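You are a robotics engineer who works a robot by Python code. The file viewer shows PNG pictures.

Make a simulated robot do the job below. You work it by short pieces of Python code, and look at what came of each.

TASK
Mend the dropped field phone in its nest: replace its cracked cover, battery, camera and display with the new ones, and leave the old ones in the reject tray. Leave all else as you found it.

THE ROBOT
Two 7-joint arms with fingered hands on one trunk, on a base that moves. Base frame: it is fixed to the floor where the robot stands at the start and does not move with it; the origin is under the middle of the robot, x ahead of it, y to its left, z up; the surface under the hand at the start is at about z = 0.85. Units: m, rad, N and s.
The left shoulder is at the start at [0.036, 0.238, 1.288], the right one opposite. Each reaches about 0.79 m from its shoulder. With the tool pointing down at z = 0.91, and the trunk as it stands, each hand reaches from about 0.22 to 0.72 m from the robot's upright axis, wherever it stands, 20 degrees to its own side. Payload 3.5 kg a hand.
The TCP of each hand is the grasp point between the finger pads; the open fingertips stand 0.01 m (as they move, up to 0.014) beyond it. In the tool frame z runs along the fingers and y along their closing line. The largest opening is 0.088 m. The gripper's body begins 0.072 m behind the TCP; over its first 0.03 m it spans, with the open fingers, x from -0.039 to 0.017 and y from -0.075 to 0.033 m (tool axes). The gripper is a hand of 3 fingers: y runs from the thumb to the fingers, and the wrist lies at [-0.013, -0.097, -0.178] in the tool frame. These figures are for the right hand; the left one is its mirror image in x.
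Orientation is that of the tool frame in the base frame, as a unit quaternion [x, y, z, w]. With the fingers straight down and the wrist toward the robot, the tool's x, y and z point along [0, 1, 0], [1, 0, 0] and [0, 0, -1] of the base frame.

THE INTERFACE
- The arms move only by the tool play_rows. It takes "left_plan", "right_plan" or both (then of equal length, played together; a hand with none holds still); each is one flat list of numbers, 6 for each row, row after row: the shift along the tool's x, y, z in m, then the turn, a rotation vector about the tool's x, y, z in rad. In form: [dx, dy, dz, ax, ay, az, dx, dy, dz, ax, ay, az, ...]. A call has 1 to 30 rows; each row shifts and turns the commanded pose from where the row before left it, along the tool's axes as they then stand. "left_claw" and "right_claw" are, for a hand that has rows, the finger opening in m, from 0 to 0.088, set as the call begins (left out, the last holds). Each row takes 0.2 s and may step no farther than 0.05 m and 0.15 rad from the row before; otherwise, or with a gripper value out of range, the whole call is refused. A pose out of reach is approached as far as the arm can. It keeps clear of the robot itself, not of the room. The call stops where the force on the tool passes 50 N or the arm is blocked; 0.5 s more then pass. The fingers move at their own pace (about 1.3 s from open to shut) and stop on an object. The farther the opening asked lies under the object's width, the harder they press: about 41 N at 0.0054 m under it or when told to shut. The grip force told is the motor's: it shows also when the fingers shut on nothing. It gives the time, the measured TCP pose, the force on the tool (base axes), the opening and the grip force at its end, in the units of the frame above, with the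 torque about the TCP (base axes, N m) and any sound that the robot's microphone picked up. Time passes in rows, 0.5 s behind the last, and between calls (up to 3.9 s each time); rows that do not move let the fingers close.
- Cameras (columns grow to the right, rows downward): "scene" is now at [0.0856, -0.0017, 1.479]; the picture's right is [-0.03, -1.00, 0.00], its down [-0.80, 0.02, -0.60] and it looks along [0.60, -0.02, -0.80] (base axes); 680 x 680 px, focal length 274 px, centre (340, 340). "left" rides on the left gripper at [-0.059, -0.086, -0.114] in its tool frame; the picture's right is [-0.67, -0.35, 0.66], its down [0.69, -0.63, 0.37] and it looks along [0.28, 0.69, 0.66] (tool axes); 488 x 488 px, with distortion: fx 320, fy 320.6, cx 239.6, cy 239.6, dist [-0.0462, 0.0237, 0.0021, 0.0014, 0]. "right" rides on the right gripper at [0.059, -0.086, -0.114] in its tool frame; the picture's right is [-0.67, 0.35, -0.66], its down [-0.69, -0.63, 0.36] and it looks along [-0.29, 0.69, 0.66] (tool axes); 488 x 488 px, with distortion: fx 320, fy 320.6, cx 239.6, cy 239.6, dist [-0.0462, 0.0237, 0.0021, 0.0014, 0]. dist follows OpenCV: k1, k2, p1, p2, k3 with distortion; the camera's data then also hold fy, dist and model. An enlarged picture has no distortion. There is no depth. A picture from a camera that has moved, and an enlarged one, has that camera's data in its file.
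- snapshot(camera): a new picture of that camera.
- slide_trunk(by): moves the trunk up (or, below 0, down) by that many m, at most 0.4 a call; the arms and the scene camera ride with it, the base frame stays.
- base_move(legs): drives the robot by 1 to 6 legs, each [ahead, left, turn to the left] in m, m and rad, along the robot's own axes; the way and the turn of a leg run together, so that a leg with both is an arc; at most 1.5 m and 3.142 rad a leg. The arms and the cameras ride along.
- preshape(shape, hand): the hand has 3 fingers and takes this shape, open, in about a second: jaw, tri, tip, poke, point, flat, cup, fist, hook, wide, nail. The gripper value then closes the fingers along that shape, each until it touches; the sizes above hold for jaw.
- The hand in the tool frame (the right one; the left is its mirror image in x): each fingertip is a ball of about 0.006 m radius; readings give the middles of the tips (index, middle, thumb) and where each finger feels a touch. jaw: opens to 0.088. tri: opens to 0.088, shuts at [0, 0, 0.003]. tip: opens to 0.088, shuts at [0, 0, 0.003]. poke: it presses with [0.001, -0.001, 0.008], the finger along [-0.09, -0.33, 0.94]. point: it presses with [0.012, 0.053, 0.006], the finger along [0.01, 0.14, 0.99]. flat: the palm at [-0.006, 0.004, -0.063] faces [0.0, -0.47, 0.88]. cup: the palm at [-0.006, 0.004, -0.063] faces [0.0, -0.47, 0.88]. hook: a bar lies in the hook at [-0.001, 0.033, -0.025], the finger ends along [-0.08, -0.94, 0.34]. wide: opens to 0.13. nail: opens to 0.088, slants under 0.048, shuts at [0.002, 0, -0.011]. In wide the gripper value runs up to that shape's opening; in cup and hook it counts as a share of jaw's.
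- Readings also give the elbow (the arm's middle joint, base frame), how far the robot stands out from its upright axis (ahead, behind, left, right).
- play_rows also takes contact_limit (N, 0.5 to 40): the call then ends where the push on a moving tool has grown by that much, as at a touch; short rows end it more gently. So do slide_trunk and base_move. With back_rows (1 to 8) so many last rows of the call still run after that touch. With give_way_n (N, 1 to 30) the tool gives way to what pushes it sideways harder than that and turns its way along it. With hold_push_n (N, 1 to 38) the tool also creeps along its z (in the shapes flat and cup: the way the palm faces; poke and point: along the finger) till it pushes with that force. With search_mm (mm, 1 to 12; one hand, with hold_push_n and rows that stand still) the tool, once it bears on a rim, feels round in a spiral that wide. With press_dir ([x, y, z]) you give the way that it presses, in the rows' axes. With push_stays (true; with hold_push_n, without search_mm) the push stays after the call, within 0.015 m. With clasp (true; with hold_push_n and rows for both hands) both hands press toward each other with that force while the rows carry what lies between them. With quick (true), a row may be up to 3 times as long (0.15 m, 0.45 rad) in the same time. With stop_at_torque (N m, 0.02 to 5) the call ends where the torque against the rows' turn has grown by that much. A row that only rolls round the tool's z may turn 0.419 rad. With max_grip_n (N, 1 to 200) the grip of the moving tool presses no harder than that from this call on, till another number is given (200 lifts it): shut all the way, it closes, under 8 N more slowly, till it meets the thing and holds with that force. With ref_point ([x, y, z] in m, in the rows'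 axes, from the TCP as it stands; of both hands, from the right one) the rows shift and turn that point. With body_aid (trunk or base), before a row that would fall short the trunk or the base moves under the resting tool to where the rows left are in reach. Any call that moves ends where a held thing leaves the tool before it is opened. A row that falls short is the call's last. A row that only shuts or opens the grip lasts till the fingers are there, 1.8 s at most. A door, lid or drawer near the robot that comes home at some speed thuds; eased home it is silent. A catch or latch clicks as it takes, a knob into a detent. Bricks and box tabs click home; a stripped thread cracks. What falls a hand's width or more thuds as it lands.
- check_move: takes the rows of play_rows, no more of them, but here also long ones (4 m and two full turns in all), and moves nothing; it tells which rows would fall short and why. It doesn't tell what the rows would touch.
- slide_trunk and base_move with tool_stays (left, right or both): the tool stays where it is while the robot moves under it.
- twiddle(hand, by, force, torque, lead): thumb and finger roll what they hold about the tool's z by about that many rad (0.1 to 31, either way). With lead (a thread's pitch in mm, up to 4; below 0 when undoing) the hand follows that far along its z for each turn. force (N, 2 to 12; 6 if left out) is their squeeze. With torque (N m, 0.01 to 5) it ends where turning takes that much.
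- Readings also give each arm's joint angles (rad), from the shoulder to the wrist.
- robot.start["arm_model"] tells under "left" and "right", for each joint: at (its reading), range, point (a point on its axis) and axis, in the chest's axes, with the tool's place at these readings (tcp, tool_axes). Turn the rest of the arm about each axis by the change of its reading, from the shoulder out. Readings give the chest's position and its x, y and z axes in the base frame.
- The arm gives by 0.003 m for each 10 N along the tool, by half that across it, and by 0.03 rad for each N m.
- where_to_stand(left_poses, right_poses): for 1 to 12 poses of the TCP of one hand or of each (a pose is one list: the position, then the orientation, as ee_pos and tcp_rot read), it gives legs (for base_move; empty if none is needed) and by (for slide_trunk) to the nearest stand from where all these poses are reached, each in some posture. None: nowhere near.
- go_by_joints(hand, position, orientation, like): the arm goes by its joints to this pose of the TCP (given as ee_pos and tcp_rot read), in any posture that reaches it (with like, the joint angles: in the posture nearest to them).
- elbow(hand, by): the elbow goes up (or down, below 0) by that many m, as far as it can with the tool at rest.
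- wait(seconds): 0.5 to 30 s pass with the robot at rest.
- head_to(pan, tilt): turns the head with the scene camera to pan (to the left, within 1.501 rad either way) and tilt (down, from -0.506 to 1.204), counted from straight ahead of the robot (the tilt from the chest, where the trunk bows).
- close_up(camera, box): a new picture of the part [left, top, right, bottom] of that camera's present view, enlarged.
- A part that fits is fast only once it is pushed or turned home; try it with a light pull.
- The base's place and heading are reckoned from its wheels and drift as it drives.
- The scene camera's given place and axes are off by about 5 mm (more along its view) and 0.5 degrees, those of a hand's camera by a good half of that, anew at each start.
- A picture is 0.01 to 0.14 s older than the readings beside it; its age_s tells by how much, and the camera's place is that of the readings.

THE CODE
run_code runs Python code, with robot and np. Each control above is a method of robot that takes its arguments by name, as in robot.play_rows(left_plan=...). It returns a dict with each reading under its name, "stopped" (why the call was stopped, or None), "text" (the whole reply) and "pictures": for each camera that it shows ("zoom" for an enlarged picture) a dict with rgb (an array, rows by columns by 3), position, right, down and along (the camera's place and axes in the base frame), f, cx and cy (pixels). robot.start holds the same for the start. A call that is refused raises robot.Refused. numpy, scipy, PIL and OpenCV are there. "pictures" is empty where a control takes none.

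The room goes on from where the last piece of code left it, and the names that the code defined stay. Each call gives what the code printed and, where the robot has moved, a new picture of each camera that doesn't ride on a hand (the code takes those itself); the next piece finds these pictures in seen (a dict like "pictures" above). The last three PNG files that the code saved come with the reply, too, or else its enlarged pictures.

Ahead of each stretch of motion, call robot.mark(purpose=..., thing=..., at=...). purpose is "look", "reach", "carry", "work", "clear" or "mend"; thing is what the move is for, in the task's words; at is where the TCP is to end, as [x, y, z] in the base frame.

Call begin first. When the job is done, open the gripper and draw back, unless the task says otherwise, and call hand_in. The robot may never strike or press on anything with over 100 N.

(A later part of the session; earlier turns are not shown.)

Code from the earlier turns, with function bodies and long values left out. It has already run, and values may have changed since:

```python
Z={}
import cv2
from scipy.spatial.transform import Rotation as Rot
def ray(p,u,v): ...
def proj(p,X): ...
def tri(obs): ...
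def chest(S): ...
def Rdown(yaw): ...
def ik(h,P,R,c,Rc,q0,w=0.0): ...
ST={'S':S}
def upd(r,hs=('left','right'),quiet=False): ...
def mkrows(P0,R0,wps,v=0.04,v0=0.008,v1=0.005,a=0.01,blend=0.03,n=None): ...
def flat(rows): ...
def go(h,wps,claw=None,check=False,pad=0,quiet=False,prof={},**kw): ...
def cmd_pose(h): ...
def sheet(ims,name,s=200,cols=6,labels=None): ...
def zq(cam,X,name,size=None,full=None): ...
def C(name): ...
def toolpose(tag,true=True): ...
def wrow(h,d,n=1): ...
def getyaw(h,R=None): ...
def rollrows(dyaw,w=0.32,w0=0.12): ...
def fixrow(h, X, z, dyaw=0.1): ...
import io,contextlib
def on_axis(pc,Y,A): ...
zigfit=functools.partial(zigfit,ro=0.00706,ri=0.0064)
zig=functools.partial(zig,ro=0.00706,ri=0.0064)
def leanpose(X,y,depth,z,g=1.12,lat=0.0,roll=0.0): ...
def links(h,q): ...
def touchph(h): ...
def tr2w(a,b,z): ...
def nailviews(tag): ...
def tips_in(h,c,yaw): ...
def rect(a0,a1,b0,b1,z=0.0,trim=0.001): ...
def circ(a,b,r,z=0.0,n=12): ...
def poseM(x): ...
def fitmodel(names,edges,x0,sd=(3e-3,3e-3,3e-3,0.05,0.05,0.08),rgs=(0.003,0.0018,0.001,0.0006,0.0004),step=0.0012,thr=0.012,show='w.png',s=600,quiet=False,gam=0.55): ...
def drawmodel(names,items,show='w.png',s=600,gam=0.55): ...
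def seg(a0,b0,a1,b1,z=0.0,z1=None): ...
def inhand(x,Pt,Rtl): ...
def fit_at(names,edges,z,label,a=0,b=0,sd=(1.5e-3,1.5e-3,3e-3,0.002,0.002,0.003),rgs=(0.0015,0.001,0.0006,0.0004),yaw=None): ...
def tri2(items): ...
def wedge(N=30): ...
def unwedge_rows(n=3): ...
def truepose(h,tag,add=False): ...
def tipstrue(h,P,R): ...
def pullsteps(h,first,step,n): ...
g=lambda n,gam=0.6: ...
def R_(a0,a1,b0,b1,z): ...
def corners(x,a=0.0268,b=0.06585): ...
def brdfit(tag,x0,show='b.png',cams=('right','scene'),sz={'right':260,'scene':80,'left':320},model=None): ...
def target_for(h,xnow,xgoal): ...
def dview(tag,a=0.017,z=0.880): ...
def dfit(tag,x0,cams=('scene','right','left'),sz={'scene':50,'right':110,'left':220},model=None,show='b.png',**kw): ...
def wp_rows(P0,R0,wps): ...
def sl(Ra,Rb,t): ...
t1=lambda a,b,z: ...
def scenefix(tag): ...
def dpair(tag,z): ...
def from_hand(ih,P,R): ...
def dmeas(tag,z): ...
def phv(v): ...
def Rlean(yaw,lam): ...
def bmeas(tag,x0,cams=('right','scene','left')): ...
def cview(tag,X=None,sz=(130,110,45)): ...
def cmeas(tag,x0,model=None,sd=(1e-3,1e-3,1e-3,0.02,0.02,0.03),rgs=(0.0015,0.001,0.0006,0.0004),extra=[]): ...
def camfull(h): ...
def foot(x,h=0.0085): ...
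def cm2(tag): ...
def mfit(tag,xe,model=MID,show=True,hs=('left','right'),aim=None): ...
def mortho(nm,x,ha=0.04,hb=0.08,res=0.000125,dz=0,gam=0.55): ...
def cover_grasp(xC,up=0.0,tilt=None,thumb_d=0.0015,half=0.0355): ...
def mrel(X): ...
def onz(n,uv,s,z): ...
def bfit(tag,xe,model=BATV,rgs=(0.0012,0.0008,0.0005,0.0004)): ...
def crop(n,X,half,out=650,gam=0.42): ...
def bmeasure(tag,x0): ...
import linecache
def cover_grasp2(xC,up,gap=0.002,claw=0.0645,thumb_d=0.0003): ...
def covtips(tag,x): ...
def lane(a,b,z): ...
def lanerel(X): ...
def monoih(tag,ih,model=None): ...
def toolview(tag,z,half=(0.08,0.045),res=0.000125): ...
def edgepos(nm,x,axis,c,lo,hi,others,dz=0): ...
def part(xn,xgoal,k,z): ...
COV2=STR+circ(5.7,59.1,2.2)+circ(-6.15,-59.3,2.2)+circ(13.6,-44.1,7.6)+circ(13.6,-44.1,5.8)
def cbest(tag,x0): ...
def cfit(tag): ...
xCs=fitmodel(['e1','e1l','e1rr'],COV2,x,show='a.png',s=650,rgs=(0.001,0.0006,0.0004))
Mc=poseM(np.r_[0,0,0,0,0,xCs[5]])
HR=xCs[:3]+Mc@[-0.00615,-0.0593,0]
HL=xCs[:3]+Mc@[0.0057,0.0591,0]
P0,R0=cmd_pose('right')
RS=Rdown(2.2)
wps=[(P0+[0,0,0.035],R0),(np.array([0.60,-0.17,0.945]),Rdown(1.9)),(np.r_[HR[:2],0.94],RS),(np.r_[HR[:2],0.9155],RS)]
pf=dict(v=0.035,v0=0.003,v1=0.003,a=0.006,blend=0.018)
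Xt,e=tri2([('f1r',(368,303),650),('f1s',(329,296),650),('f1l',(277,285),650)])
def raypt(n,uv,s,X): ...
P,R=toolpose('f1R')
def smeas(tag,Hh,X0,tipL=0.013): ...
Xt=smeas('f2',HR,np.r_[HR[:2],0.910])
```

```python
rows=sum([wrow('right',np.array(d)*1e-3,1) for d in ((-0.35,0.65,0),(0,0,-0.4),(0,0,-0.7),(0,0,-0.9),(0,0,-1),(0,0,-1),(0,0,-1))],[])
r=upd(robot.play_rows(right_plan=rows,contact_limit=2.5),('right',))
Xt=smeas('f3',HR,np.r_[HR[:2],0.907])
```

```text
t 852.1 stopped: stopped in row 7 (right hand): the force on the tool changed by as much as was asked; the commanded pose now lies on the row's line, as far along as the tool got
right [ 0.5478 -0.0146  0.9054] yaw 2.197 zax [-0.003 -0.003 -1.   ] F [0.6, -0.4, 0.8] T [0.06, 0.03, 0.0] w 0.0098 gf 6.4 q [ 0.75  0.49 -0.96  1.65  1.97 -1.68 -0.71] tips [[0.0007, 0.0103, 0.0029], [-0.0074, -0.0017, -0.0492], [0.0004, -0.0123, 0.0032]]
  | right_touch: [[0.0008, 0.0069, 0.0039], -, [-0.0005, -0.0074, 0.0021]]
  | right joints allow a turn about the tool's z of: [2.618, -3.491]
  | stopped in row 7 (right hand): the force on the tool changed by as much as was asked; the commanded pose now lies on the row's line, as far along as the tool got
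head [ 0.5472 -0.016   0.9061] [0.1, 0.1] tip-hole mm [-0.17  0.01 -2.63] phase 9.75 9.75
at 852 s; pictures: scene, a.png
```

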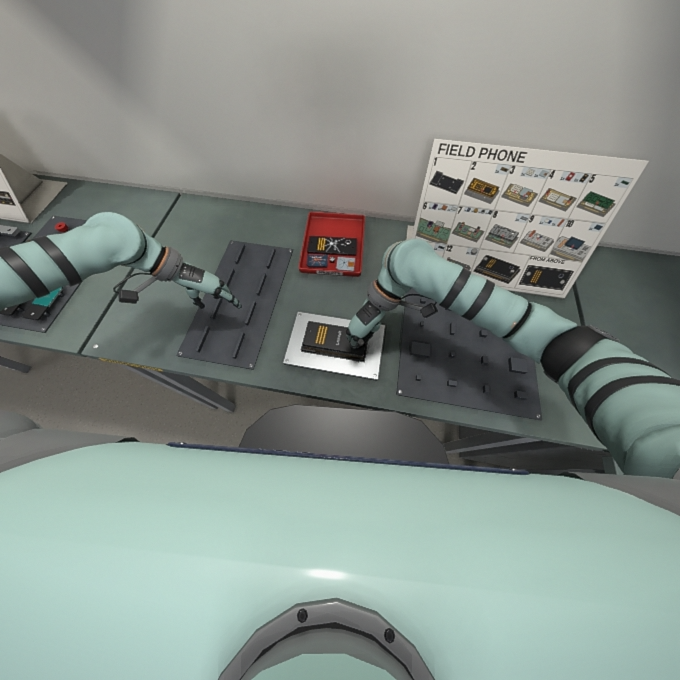

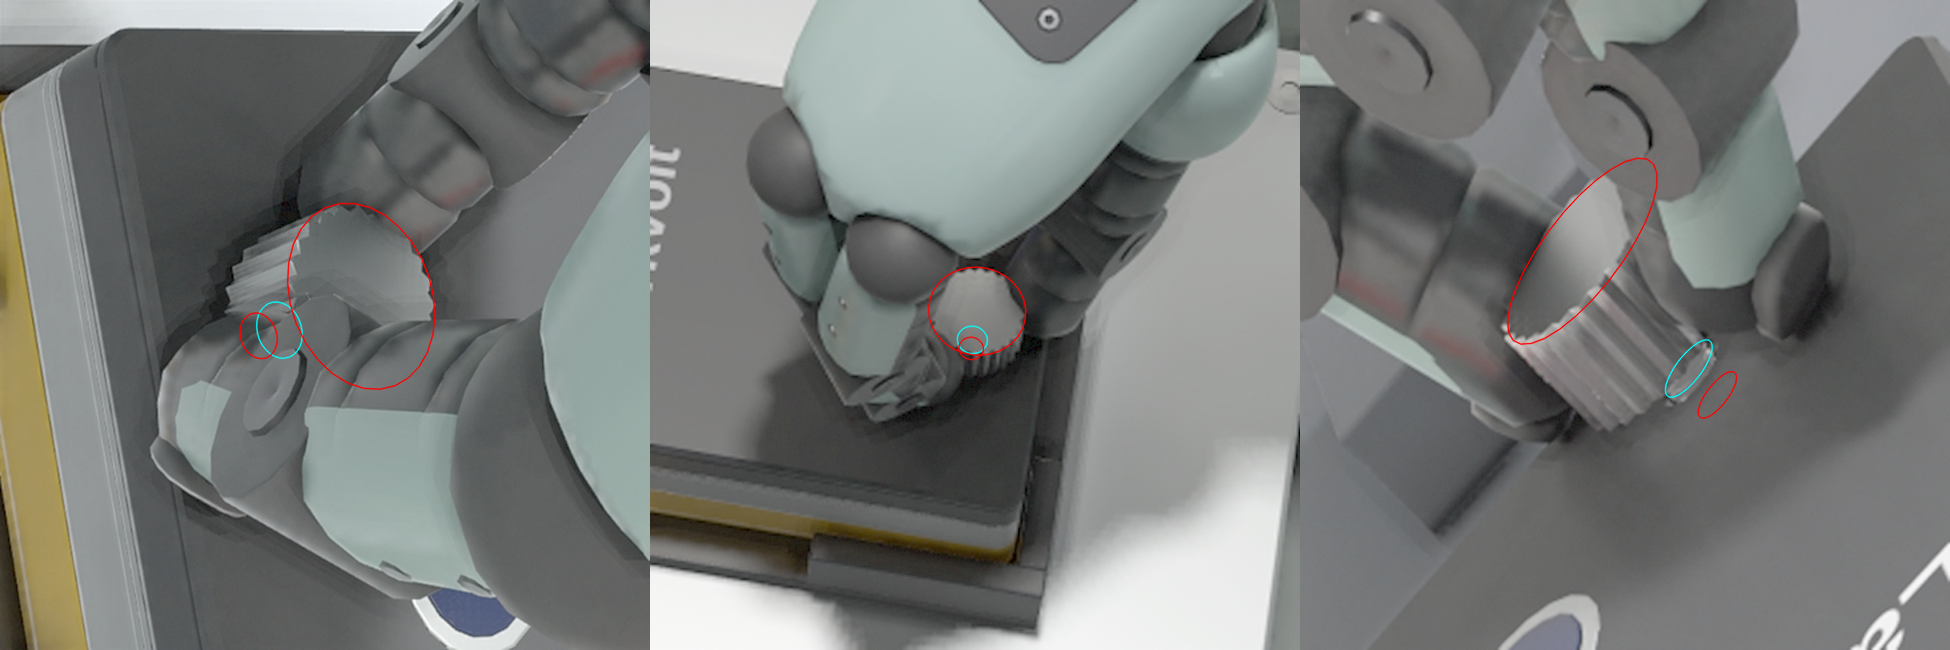

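```python
XR=np.array([0.5472,-0.0161]); print(cmd_pose('right')[0])
robot.mark(purpose='work',thing='right thumb screw, turn it in clockwise',at=[float(XR[0]),float(XR[1]),0.9058])
z0=cmd_pose('right')[0][2]
rows=np.vstack([fixrow('right',XR,z0,-0.1),rollrows(0.0-getyaw('right')+0.1)])
print(robot.check_move(right_plan=flat(np.vstack([rows,rollrows(3.8,w=0.4)])))['text'][:300])
r=upd(robot.play_rows(right_plan=flat(rows),stop_at_torque=0.06),('right',))
def sheight(tag,X,zt,show=True):
    zq('scene',np.r_[X[:2],zt],tag+'s',20); zq('left',np.r_[X[:2],zt-0.003],tag+'l',36); zq('right',np.r_[X[:2],zt],tag+'r',100)
    with contextlib.redirect_stdout(io.StringIO()): Yl,phl,v=zig(tag+'l',np.r_[X[:2],zt],search=0.004)
    Yz,miss=on_axis(C(tag+'l'),Yl,X)
    with contextlib.redirect_stdout(io.StringIO()): Yr,phr,vr=zig(tag+'r',np.r_[X[:2],Yz[2]],search=0.003)
    print(tag,'top z %.4f miss %.4f'%(Yz[2],miss),'phase l',phl,'r',phr)
    if show: sheet([g(tag+'r',0.5),g(tag+'s',0.5),g(tag+'l',0.5),v],'a.png',480,4)
    return Yz[2],phr
if not r['stopped']:
    r=upd(robot.play_rows(right_plan=flat(np.vstack([[[0,0,-0.001,0,0,0]],np.zeros((1,6)),rollrows(3.8-getyaw('right'),w=0.4)])),right_claw=0.023),('right',))
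zt,ph=sheight('f4',XR,0.9058)
```

```text
[ 0.5461 -0.0161  0.905 ]
every row is in reach
right fingertips at the last pose, as now bent (base frame): [[0.539, -0.022, 0.902], [0.545, -0.009, 0.954], [0.557, -0.01, 0.902]]
t 854.5 stopped: None
right [ 0.5466 -0.0162  0.9056] yaw 0.000 zax [ 0.001 -0.001 -1.   ] F [0.6, 1.5, 0.3] T [0.02, -0.01, 0.05] w 0.0089 gf 2.5 q [ 0.17  0.17 -0.85  2.09  0.37 -1.96  1.45] tips [[0.0009, 0.0111, 0.0039], [-0.007, -0.0029, -0.0467], [0.0003, -0.0118, 0.0035]]
  | right_touch: [[0.0007, 0.0072, 0.0043], -, [0.0003, -0.0069, 0.0028]]
  | right joints allow a turn about the tool's z of: [0.524, -5.585]
t 857.7 stopped: None
right [ 0.5469 -0.0161  0.9058] yaw -2.478 zax [-0.003  0.004 -1.   ] F [-0.3, 0.8, -0.4] T [-0.01, 0.01, -0.01] w 0.0208 gf 0.1 q [ 1.17  0.21 -1.4   1.33  2.46 -2.4  -1.57] tips [[-0.0002, 0.0177, 0.0039], [-0.0074, -0.0032, -0.0392], [-0.0002, -0.0178, 0.0029]]
  | right joints allow a turn about the tool's z of: [4.363, -1.745]
f4 top z 0.9048 miss 0.0009 phase l 3.75 r 3.75
at 858 s; pictures: scene, a.png
```

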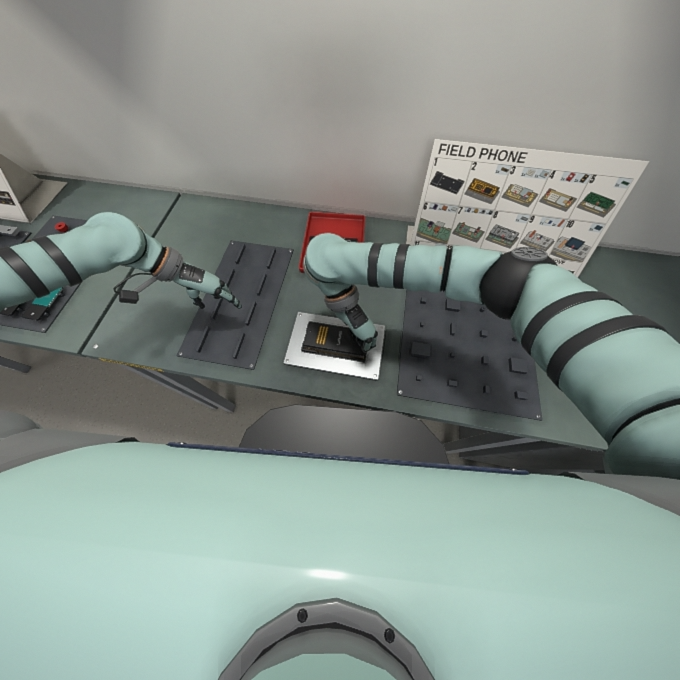

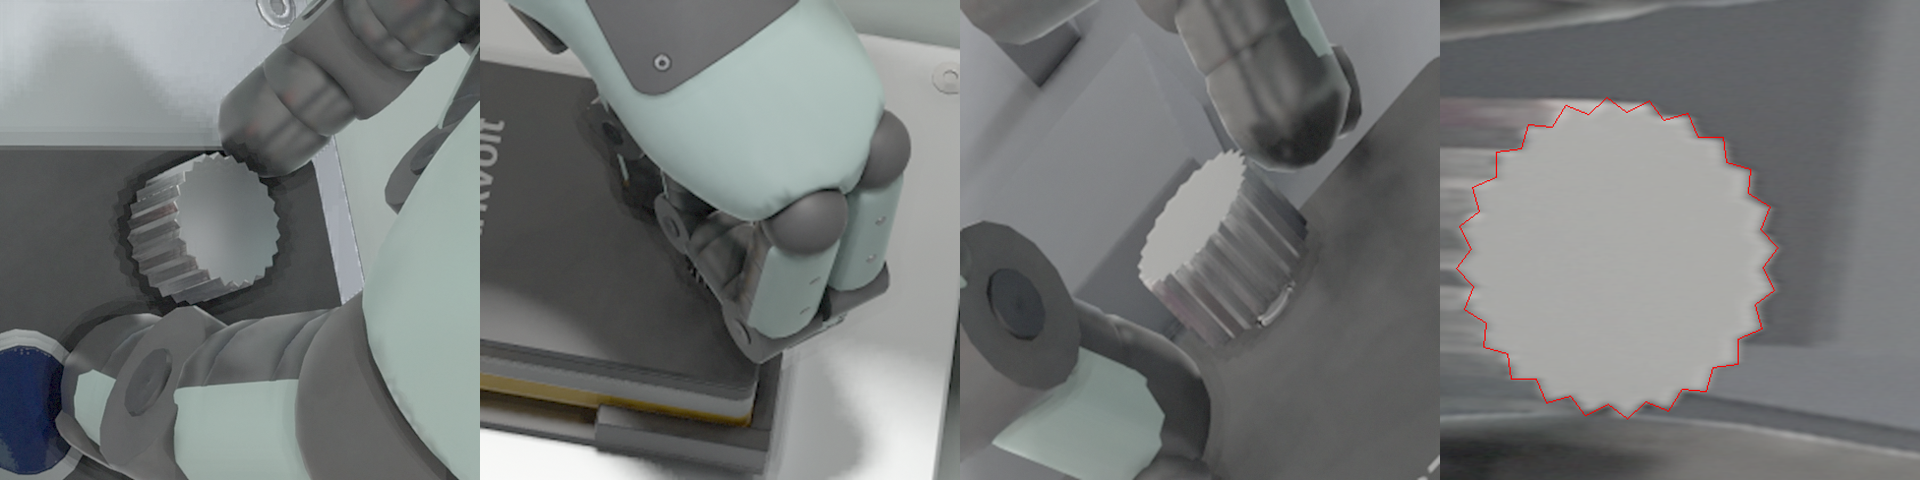

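```python
def sheight(tag,X,zt,show=True):
    with contextlib.redirect_stdout(io.StringIO()): truepose('left',tag+'L')
    zq('scene',np.r_[X[:2],zt],tag+'s',20); zq('left',np.r_[X[:2],zt-0.003],tag+'l',36); zq('right',np.r_[X[:2],zt],tag+'r',100); zq('left',xCs[:3],tag+'lc',130)
    xc=fitmodel([tag+'lc'],COV2,xCs,show=None,rgs=(0.001,0.0005),sd=(1e-3,0.15e-3,1e-3,0.001,0.001,0.003),quiet=True); A=X[:2]+(xc-xCs)[:2]
    with contextlib.redirect_stdout(io.StringIO()): Yl,phl,v=zig(tag+'l',np.r_[X[:2],zt],search=0.004)
    Yz,miss=on_axis(C(tag+'l'),Yl,A)
    with contextlib.redirect_stdout(io.StringIO()): Yr,phr,vr=zig(tag+'r',np.r_[X[:2],Yz[2]],search=0.003)
    print(tag,'top above cover %.2f mm (z %.4f) miss %.4f'%((Yz[2]-xc[2])*1000,Yz[2],miss),'phase l',phl,'r',phr,'cover shift',((xc-xCs)[:3]*1000).round(2))
    if show: sheet([g(tag+'r',0.5),g(tag+'s',0.5),g(tag+'l',0.5),v],'a.png',480,4)
    return Yz[2]-xc[2]+xCs[2],phr
zt,ph=sheight('f4',XR,0.9058)
```

```text
f4 top above cover 10.34 mm (z 0.9065) miss 0.0000 phase l 3.75 r 3.75 cover shift [ 0.16 -0.    0.42]
at 858 s; pictures: scene, a.png
```

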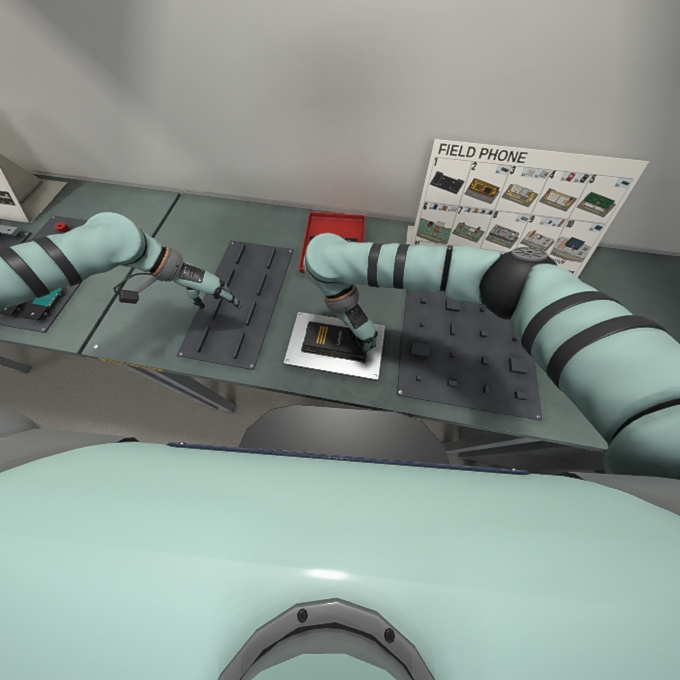

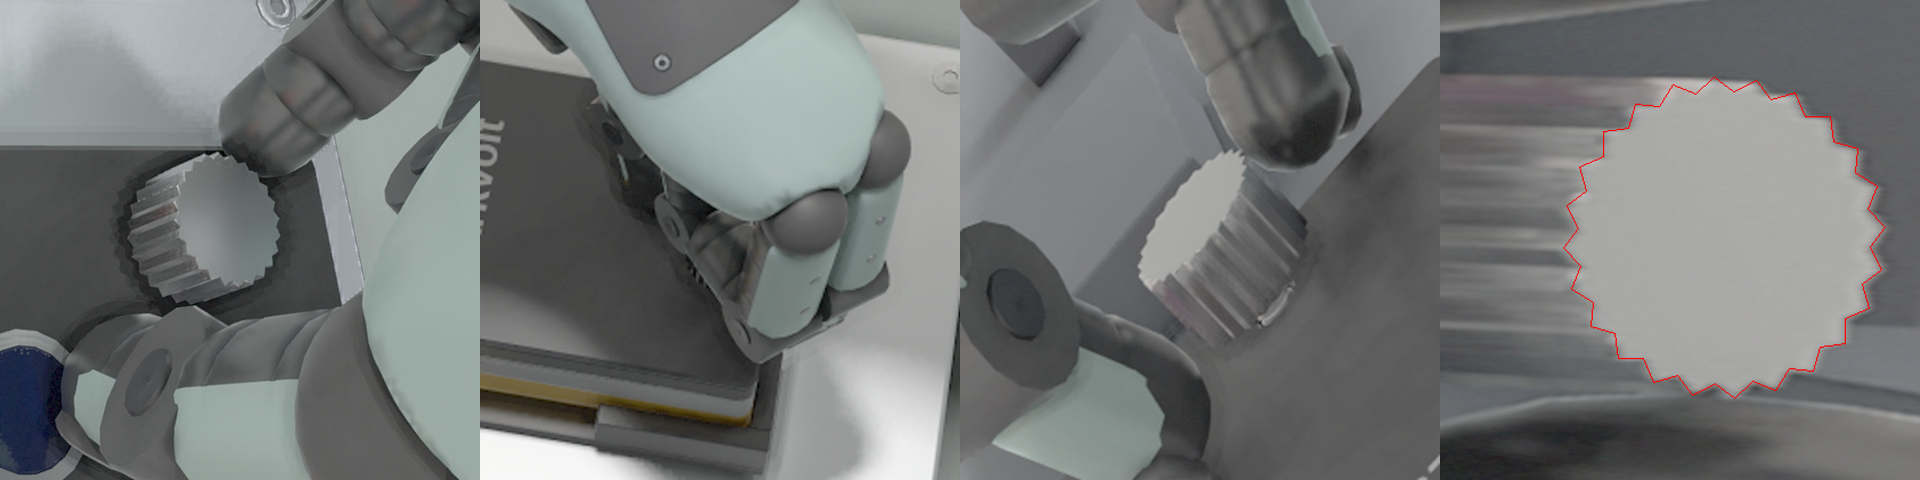

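```python
def cw(X,z,y1,y0,grip=6,back=True,tq=None,w=0.32):
    h='right'
    r=upd(robot.play_rows(right_plan=flat(np.vstack([fixrow(h,X,z,0.0),np.zeros((1,6))])),right_claw=0.0,max_grip_n=grip),(h,),True)
    print(' grip',r[h+'_fingertips'][0],r[h+'_fingertips'][2],r[h+'_gripper_force'],'F',r[h+'_wrist_force'],r['stopped'])
    kw={} if tq is None else dict(stop_at_torque=tq)
    r=upd(robot.play_rows(right_plan=flat(rollrows(y1-getyaw(h),w=w)),**kw),(h,),True)
    print(' turned to %.2f'%getyaw(h),r[h+'_fingertips'][0],r[h+'_fingertips'][2],r[h+'_gripper_force'],'F',r[h+'_wrist_force'],'T',r[h+'_ft_torque'],r['stopped'],r[h+'_ee_pos'],[l for l in r['text'].split('\n') if 'heard' in l])
    if back and not r['stopped']: upd(robot.play_rows(right_plan=flat(np.vstack([np.zeros((2,6)),rollrows(y0-getyaw(h),w=0.4)])),right_claw=0.023),(h,),True)
    return r
for k in range(2):
    r=cw(XR,0.9062,0.0,3.8)
    if r['stopped']: break
    zt,ph=sheight('f%d'%(5+k),XR,zt-0.0004)
```

```text
grip [0.0012, 0.0104, 0.003] [-0.0003, -0.0111, 0.0014] 5.8 F [-1.7, -0.9, -0.5] None
 turned to 0.00 [0.0005, 0.01, 0.0039] [-0.0002, -0.0122, 0.0028] 6.1 F [0.0, 0.6, -0.1] T [-0.01, -0.01, 0.0] None [0.5469, -0.0177, 0.9059] []
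f5 top above cover 9.91 mm (z 0.9061) miss 0.0001 phase l 10.5 r 10.5 cover shift [-0.1   0.01  0.39]
 grip [0.0001, 0.0106, 0.0027] [-0.0001, -0.0112, 0.0024] 6.2 F [-0.3, 0.6, -0.4] None
 turned to 0.00 [0.0005, 0.0112, 0.0023] [0.0, -0.011, 0.0014] 6.7 F [0.9, -1.0, -1.1] T [0.04, 0.08, 0.03] None [0.5471, -0.0161, 0.9057] []
f6 top above cover 9.48 mm (z 0.9054) miss 0.0000 phase l 1.5 r 1.5 cover shift [0.24 0.01 0.18]
at 875 s; pictures: scene, a.png
```

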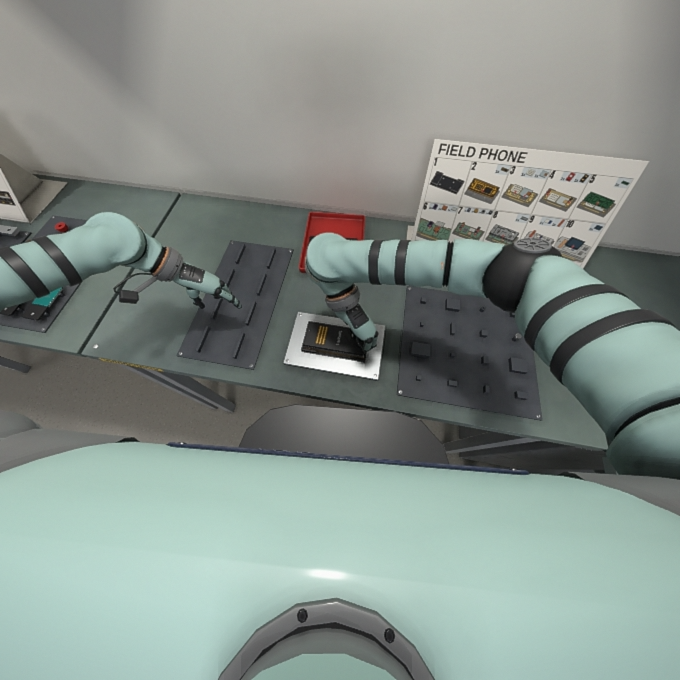

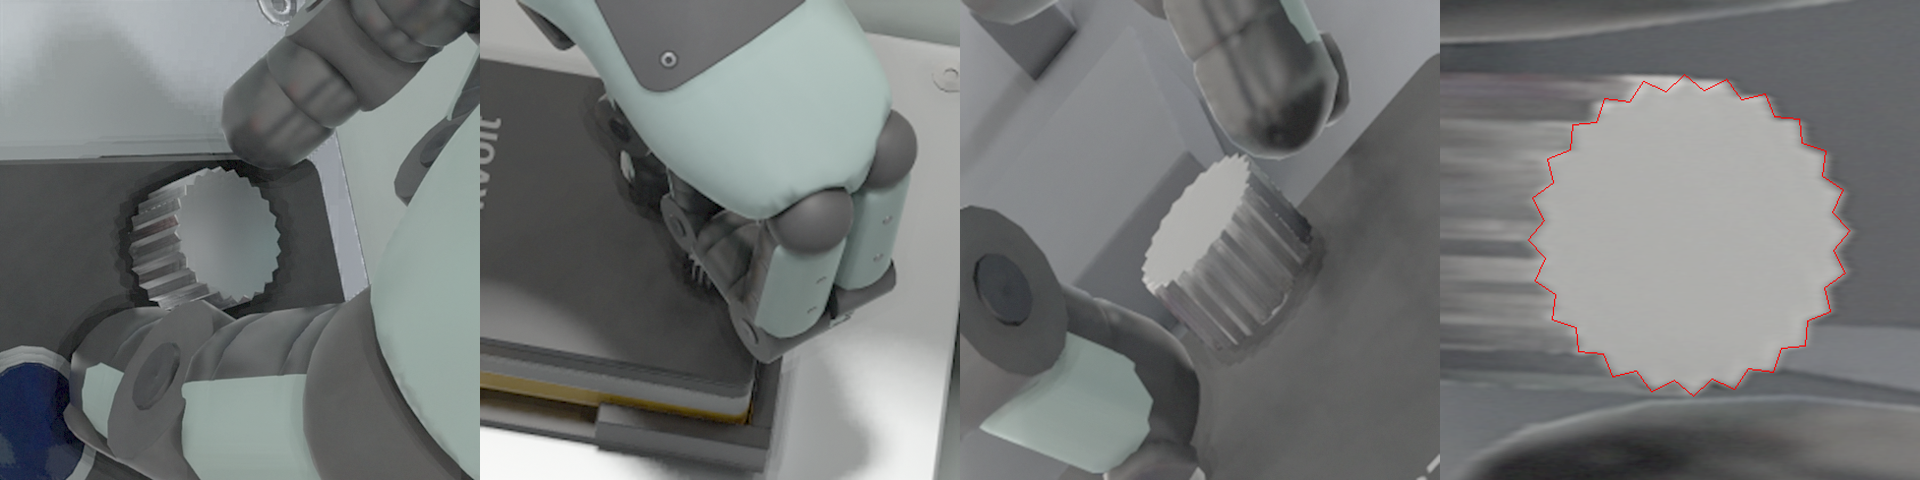

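```python
for k in range(3):
    r=cw(XR,0.9058,0.0,3.8,tq=None if k<2 else 0.06)
    if r['stopped']: break
    z1,ph=sheight('f%d'%(7+k),XR,zt-0.0004)
    ok=abs(zt-z1-0.00042)<0.00015; zt=z1
    if not ok: print('odd step'); break
```

```text
grip [0.0, 0.0103, 0.0038] [0.0007, -0.0123, 0.0018] 6.0 F [-1.2, -1.0, 0.3] None
 turned to 0.00 [0.0, 0.0094, 0.0041] [0.0004, -0.0131, 0.0036] 5.8 F [-0.5, 1.1, 0.3] T [0.02, -0.01, 0.05] None [0.5482, -0.0171, 0.9071] []
f7 top above cover 9.13 mm (z 0.9052) miss 0.0002 phase l 11.25 r 11.25 cover shift [0.01 0.   0.36]
 grip [0.0009, 0.0108, 0.0029] [-0.0001, -0.0112, 0.0012] 3.4 F [0.8, 0.6, 0.5] None
 turned to 0.00 [0.0009, 0.0108, 0.0029] [-0.0011, -0.011, 0.0032] 6.2 F [-0.7, -0.7, 1.1] T [-0.01, 0.0, 0.02] None [0.547, -0.0168, 0.9062] []
f8 top above cover 8.65 mm (z 0.9046) miss 0.0000 phase l 2.25 r 3.0 cover shift [0.21 0.01 0.19]
 grip [-0.0004, 0.0112, 0.0046] [-0.0001, -0.0111, 0.003] 6.1 F [-0.1, -0.2, -0.4] None
 turned to 0.00 [0.0002, 0.0097, 0.0021] [0.0002, -0.0111, 0.0026] 5.8 F [-0.5, -2.7, 0.2] T [-0.01, 0.01, 0.0] None [0.546, -0.0162, 0.9066] []
f9 top above cover 8.25 mm (z 0.9042) miss 0.0003 phase l 6.0 r 6.0 cover shift [-0.17  0.01  0.21]
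at 902 s; pictures: scene, a.png
```

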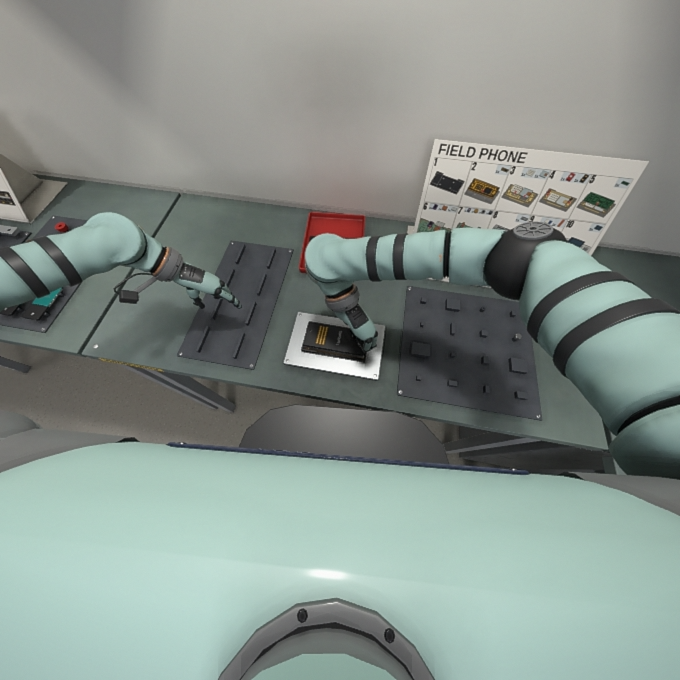

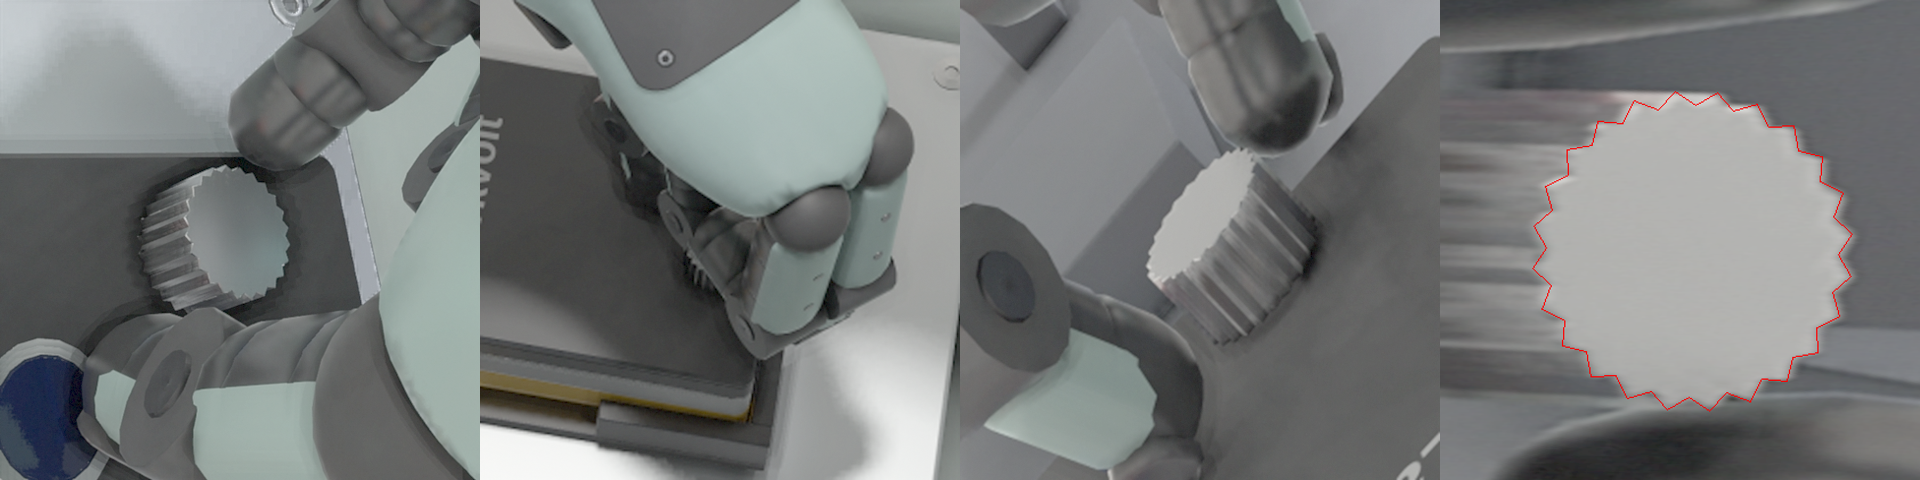

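```python
r=cw(XR,0.9056,0.0,3.8,tq=0.035,w=0.16,back=False)
print(r['text'][-600:])
z1,ph=sheight('f10',XR,zt-0.0002)
```

```text
grip [0.0011, 0.0116, 0.0045] [0.0001, -0.0116, 0.0016] 5.6 F [-1.8, -0.3, -0.3] None
 turned to 0.00 [0.0012, 0.0094, 0.0042] [0.0006, -0.0119, 0.0013] 6.1 F [-0.7, 0.5, 0.9] T [0.0, -0.02, 0.01] None [0.547, -0.0175, 0.9062] []
.0042], [-0.0068, -0.0022, -0.0492], [0.0006, -0.0119, 0.0013]]
right_touch: [[0.001, 0.007, 0.0044], -, [0.0006, -0.0063, 0.0024]]
right_joint angles: [0.452, 0.377, -1.075, 2.103, 0.648, -2.07, 1.88]
right_elbow: [0.364, -0.2973, 1.0171]
right joints allow a turn about the tool's z of: [0.698, -5.76]
trunk travel left (down, up): [-0.351, 0.104]
robot x, y, heading: [0.2167, 0.0259, -0.06]
stands out: [0.445, 0.259, 0.579, 0.379]
chest position: [0.1991, 0.0312, 1.276]
chest axes: [[0.9977, -0.0604, -0.032], [0.0604, 0.9982, -0.0015], [0.0321, -0.0005, 0.9995]]
head pan, tilt: [0.079, 1.098]
f10 top above cover 7.86 mm (z 0.9039) miss 0.0001 phase l 10.5 r 11.25 cover shift [-0.13  0.01  0.34]
at 908 s; pictures: scene, a.png
```

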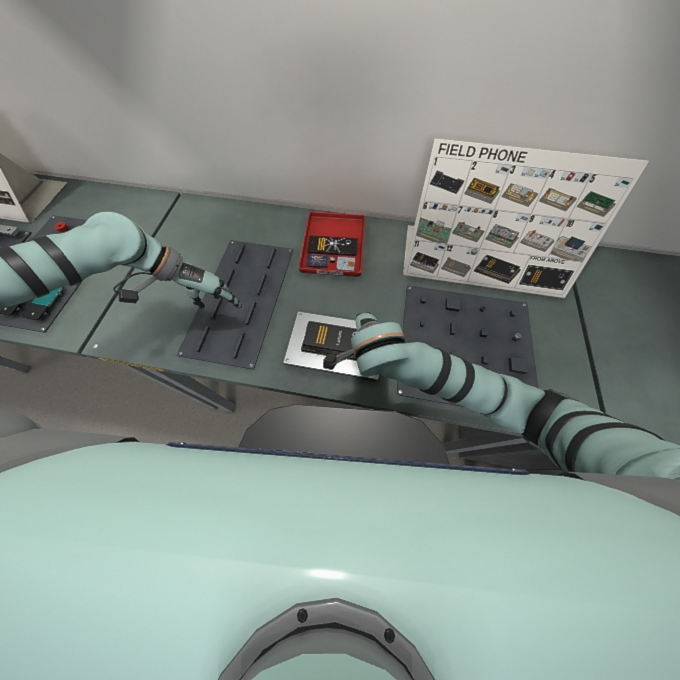

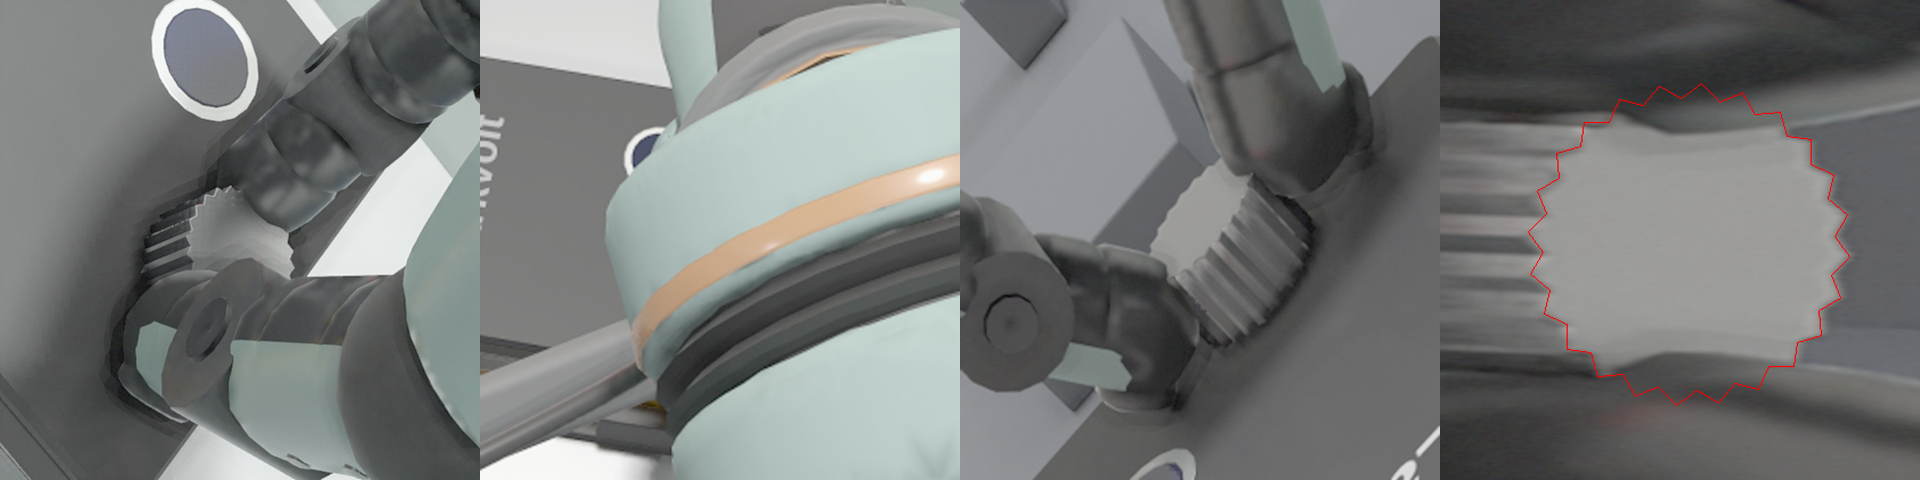

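```python
upd(robot.play_rows(right_plan=flat(np.vstack([np.zeros((2,6)),rollrows(2.8-getyaw('right'),w=0.4)])),right_claw=0.023),('right',),True)
z1,ph=sheight('f11',XR,0.9035,show=False)
r=cw(XR,0.9056,0.0,3.8,tq=0.035,w=0.16,back=False)
z1,ph=sheight('f12',XR,0.9033)
```

```text
f11 top above cover 7.84 mm (z 0.9039) miss 0.0003 phase l 10.5 r 10.5 cover shift [-0.26  0.01  0.37]
 grip [0.0003, 0.0094, 0.005] [-0.0002, -0.0122, 0.0022] 6.1 F [-1.0, 1.2, -1.1] None
 turned to 0.76 [0.0015, 0.0081, 0.003] [-0.0006, -0.0119, 0.0026] 5.6 F [1.1, -1.7, 3.4] T [0.01, -0.01, 0.02] stopped in row 14 (right hand): the torque grew by the amount asked; the commanded pose is now the measured one [0.5498, -0.0163, 0.9091] []
f12 top above cover 7.66 mm (z 0.9037) miss 0.0001 phase l 0.0 r 13.5 cover shift [-0.28  0.02  0.27]
at 917 s; pictures: scene, a.png
```

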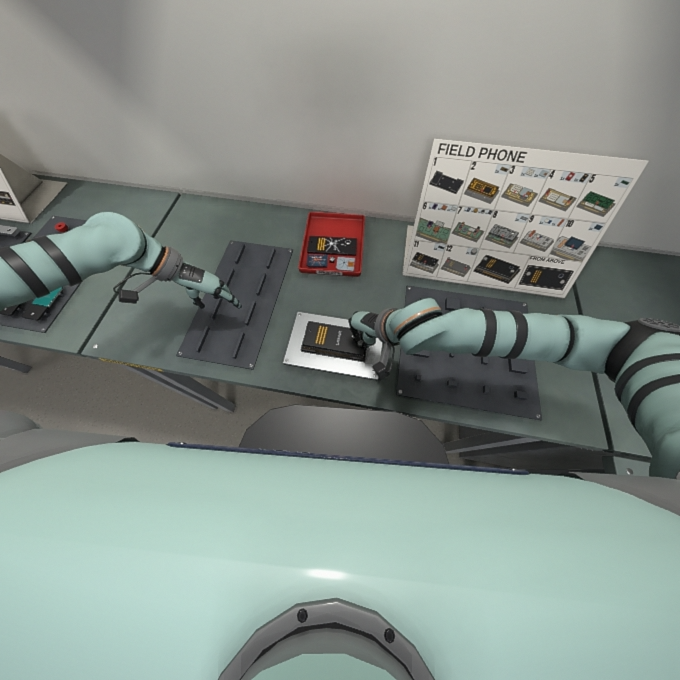

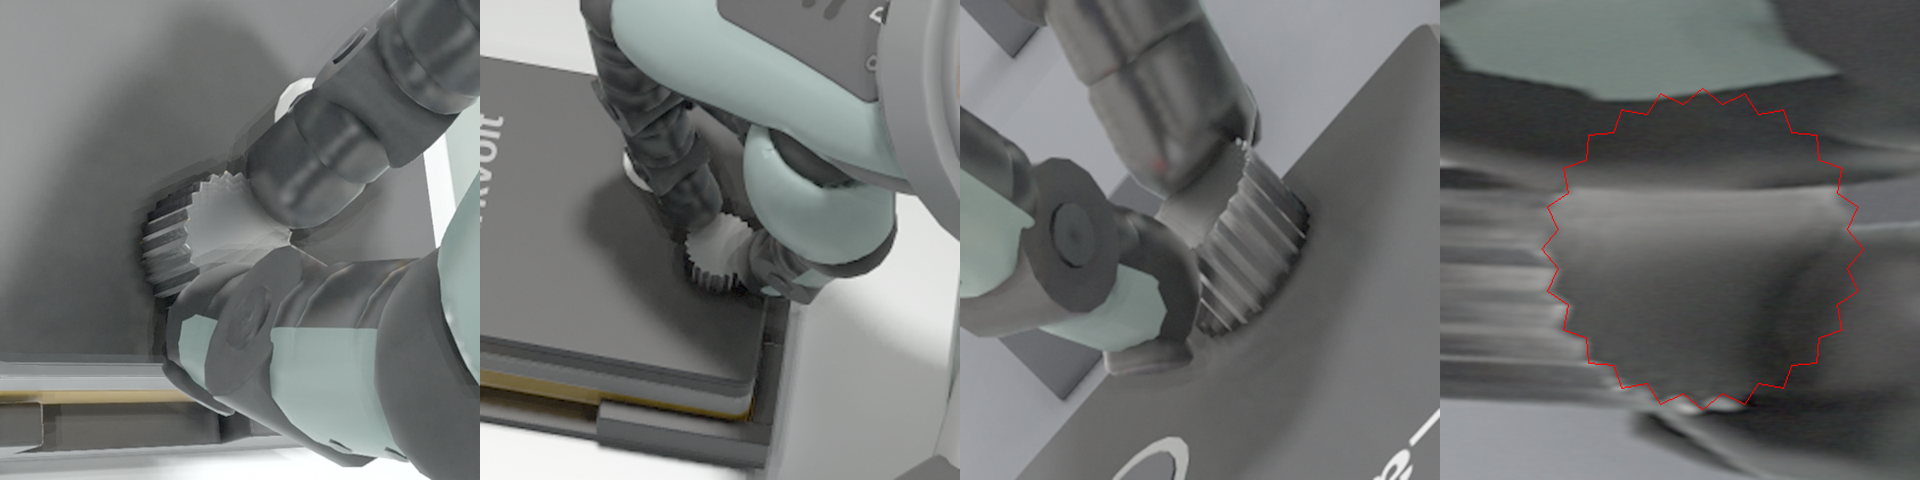

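```python
SRm=np.array([0.5471,-0.0161,0.9034]); cc,RR=chest(ST['S']); q=np.array(ST['S']['right_joint angles'])
for gg in (1.3,):
    q=np.array(ST['S']['right_joint angles'])
    for yw in (0.9,0.7,0.5,0.3,0.1,-0.1,-0.3,-0.5):
        P,R=leanpose(SRm,yw,-0.003,0.902,g=gg); q,ep,er,mg=ik('right',P,R,cc,RR,q); pts,_=links('right',q)
        print(gg,yw,q.round(2),'%.4f mg %.2f'%(ep,mg),'elbow',pts[3].round(2),'wrist',pts[5].round(3))
P0,R0=cmd_pose('right')
for y0 in (0.7,0.5):
    PL,RL_=leanpose(SRm,y0,-0.004,0.915,g=1.3); PL2,_=leanpose(SRm,y0,-0.003,0.903,g=1.3)
    rows=mkrows(P0,R0,[(P0+[0,0,0.012],R0),(PL,RL_),(PL2,RL_)],blend=0.006)
    sw=[]; P,R=PL2,RL_
    for k in range(6):
        P2,R2=leanpose(SRm,y0-0.15*(k+1),-0.003,0.902,g=1.3); sw.append(np.r_[R.T@(P2-P),Rot.from_matrix(R.T@R2).as_rotvec()]); P,R=P2,R2
    print(y0,len(rows),robot.check_move(right_plan=flat(np.vstack([rows,sw])))['text'][:400])
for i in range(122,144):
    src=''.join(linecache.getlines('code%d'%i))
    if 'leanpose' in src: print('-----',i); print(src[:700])
```

```text
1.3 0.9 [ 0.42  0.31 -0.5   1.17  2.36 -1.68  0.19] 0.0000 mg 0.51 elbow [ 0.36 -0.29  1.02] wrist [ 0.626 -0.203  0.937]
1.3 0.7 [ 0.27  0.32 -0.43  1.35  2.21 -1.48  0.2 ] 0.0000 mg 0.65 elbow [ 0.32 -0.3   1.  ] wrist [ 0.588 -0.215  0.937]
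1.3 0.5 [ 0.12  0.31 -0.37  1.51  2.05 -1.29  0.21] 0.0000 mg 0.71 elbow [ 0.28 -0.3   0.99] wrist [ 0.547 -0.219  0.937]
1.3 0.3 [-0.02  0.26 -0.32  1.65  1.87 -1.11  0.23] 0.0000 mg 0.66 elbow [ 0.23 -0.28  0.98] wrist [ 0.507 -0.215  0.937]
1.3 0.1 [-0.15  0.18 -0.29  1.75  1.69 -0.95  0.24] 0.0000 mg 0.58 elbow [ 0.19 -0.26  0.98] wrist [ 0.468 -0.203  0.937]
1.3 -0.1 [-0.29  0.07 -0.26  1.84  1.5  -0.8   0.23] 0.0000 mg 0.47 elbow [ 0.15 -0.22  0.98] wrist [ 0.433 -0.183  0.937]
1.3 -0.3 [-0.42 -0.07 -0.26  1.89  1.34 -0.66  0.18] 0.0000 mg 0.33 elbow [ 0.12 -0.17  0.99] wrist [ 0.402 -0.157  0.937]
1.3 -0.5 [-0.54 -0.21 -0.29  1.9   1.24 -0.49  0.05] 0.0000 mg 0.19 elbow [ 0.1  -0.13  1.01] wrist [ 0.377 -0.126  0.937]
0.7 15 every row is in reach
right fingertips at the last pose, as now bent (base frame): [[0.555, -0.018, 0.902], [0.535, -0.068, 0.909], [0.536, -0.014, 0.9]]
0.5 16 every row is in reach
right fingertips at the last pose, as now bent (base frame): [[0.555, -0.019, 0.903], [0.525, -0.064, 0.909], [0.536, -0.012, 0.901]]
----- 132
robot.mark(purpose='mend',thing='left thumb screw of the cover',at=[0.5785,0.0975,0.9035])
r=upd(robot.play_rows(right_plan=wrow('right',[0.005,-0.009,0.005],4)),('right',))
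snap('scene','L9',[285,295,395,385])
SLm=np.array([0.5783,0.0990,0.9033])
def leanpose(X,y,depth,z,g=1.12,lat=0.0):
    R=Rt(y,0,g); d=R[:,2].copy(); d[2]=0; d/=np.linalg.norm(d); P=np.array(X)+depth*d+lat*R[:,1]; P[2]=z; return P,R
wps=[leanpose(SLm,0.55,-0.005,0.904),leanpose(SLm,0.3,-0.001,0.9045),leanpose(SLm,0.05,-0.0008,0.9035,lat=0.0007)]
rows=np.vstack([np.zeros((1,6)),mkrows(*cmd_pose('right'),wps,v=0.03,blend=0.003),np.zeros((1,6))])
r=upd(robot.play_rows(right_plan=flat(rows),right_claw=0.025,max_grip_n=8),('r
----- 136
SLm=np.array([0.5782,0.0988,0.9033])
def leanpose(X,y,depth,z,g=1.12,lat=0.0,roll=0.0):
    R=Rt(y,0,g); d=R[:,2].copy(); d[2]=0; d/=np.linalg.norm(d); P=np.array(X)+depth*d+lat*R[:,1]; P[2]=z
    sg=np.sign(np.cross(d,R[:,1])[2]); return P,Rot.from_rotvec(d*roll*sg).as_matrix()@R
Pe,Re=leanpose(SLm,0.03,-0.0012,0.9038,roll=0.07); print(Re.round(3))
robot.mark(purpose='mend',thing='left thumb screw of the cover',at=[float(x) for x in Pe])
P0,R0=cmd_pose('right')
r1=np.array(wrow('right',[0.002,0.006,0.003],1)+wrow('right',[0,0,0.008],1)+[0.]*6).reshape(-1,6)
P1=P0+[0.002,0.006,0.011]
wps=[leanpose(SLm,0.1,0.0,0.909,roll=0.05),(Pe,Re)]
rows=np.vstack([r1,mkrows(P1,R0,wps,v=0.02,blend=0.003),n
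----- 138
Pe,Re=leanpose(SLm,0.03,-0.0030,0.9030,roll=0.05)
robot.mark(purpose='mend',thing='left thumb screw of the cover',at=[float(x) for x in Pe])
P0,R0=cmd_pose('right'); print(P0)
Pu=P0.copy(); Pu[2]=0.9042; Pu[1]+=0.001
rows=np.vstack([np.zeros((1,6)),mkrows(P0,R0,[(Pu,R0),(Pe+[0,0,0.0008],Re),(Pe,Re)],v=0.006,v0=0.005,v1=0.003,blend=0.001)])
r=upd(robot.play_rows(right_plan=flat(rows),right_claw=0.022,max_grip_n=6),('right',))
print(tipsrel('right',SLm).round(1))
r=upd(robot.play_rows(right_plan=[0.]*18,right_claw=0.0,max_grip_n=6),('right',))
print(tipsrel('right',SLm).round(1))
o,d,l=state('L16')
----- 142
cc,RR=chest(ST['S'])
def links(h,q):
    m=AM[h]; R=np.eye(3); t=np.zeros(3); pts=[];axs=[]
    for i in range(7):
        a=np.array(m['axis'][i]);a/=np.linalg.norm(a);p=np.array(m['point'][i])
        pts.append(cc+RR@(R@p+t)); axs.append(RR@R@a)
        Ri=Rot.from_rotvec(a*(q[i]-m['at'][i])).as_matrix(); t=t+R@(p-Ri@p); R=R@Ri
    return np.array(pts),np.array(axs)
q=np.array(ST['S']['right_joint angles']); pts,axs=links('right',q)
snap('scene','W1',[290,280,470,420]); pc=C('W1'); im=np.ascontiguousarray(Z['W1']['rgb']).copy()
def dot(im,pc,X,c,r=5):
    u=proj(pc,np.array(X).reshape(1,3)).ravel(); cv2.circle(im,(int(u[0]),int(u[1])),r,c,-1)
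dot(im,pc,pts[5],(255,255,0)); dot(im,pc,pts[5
at 917 s; pictures: scene
```

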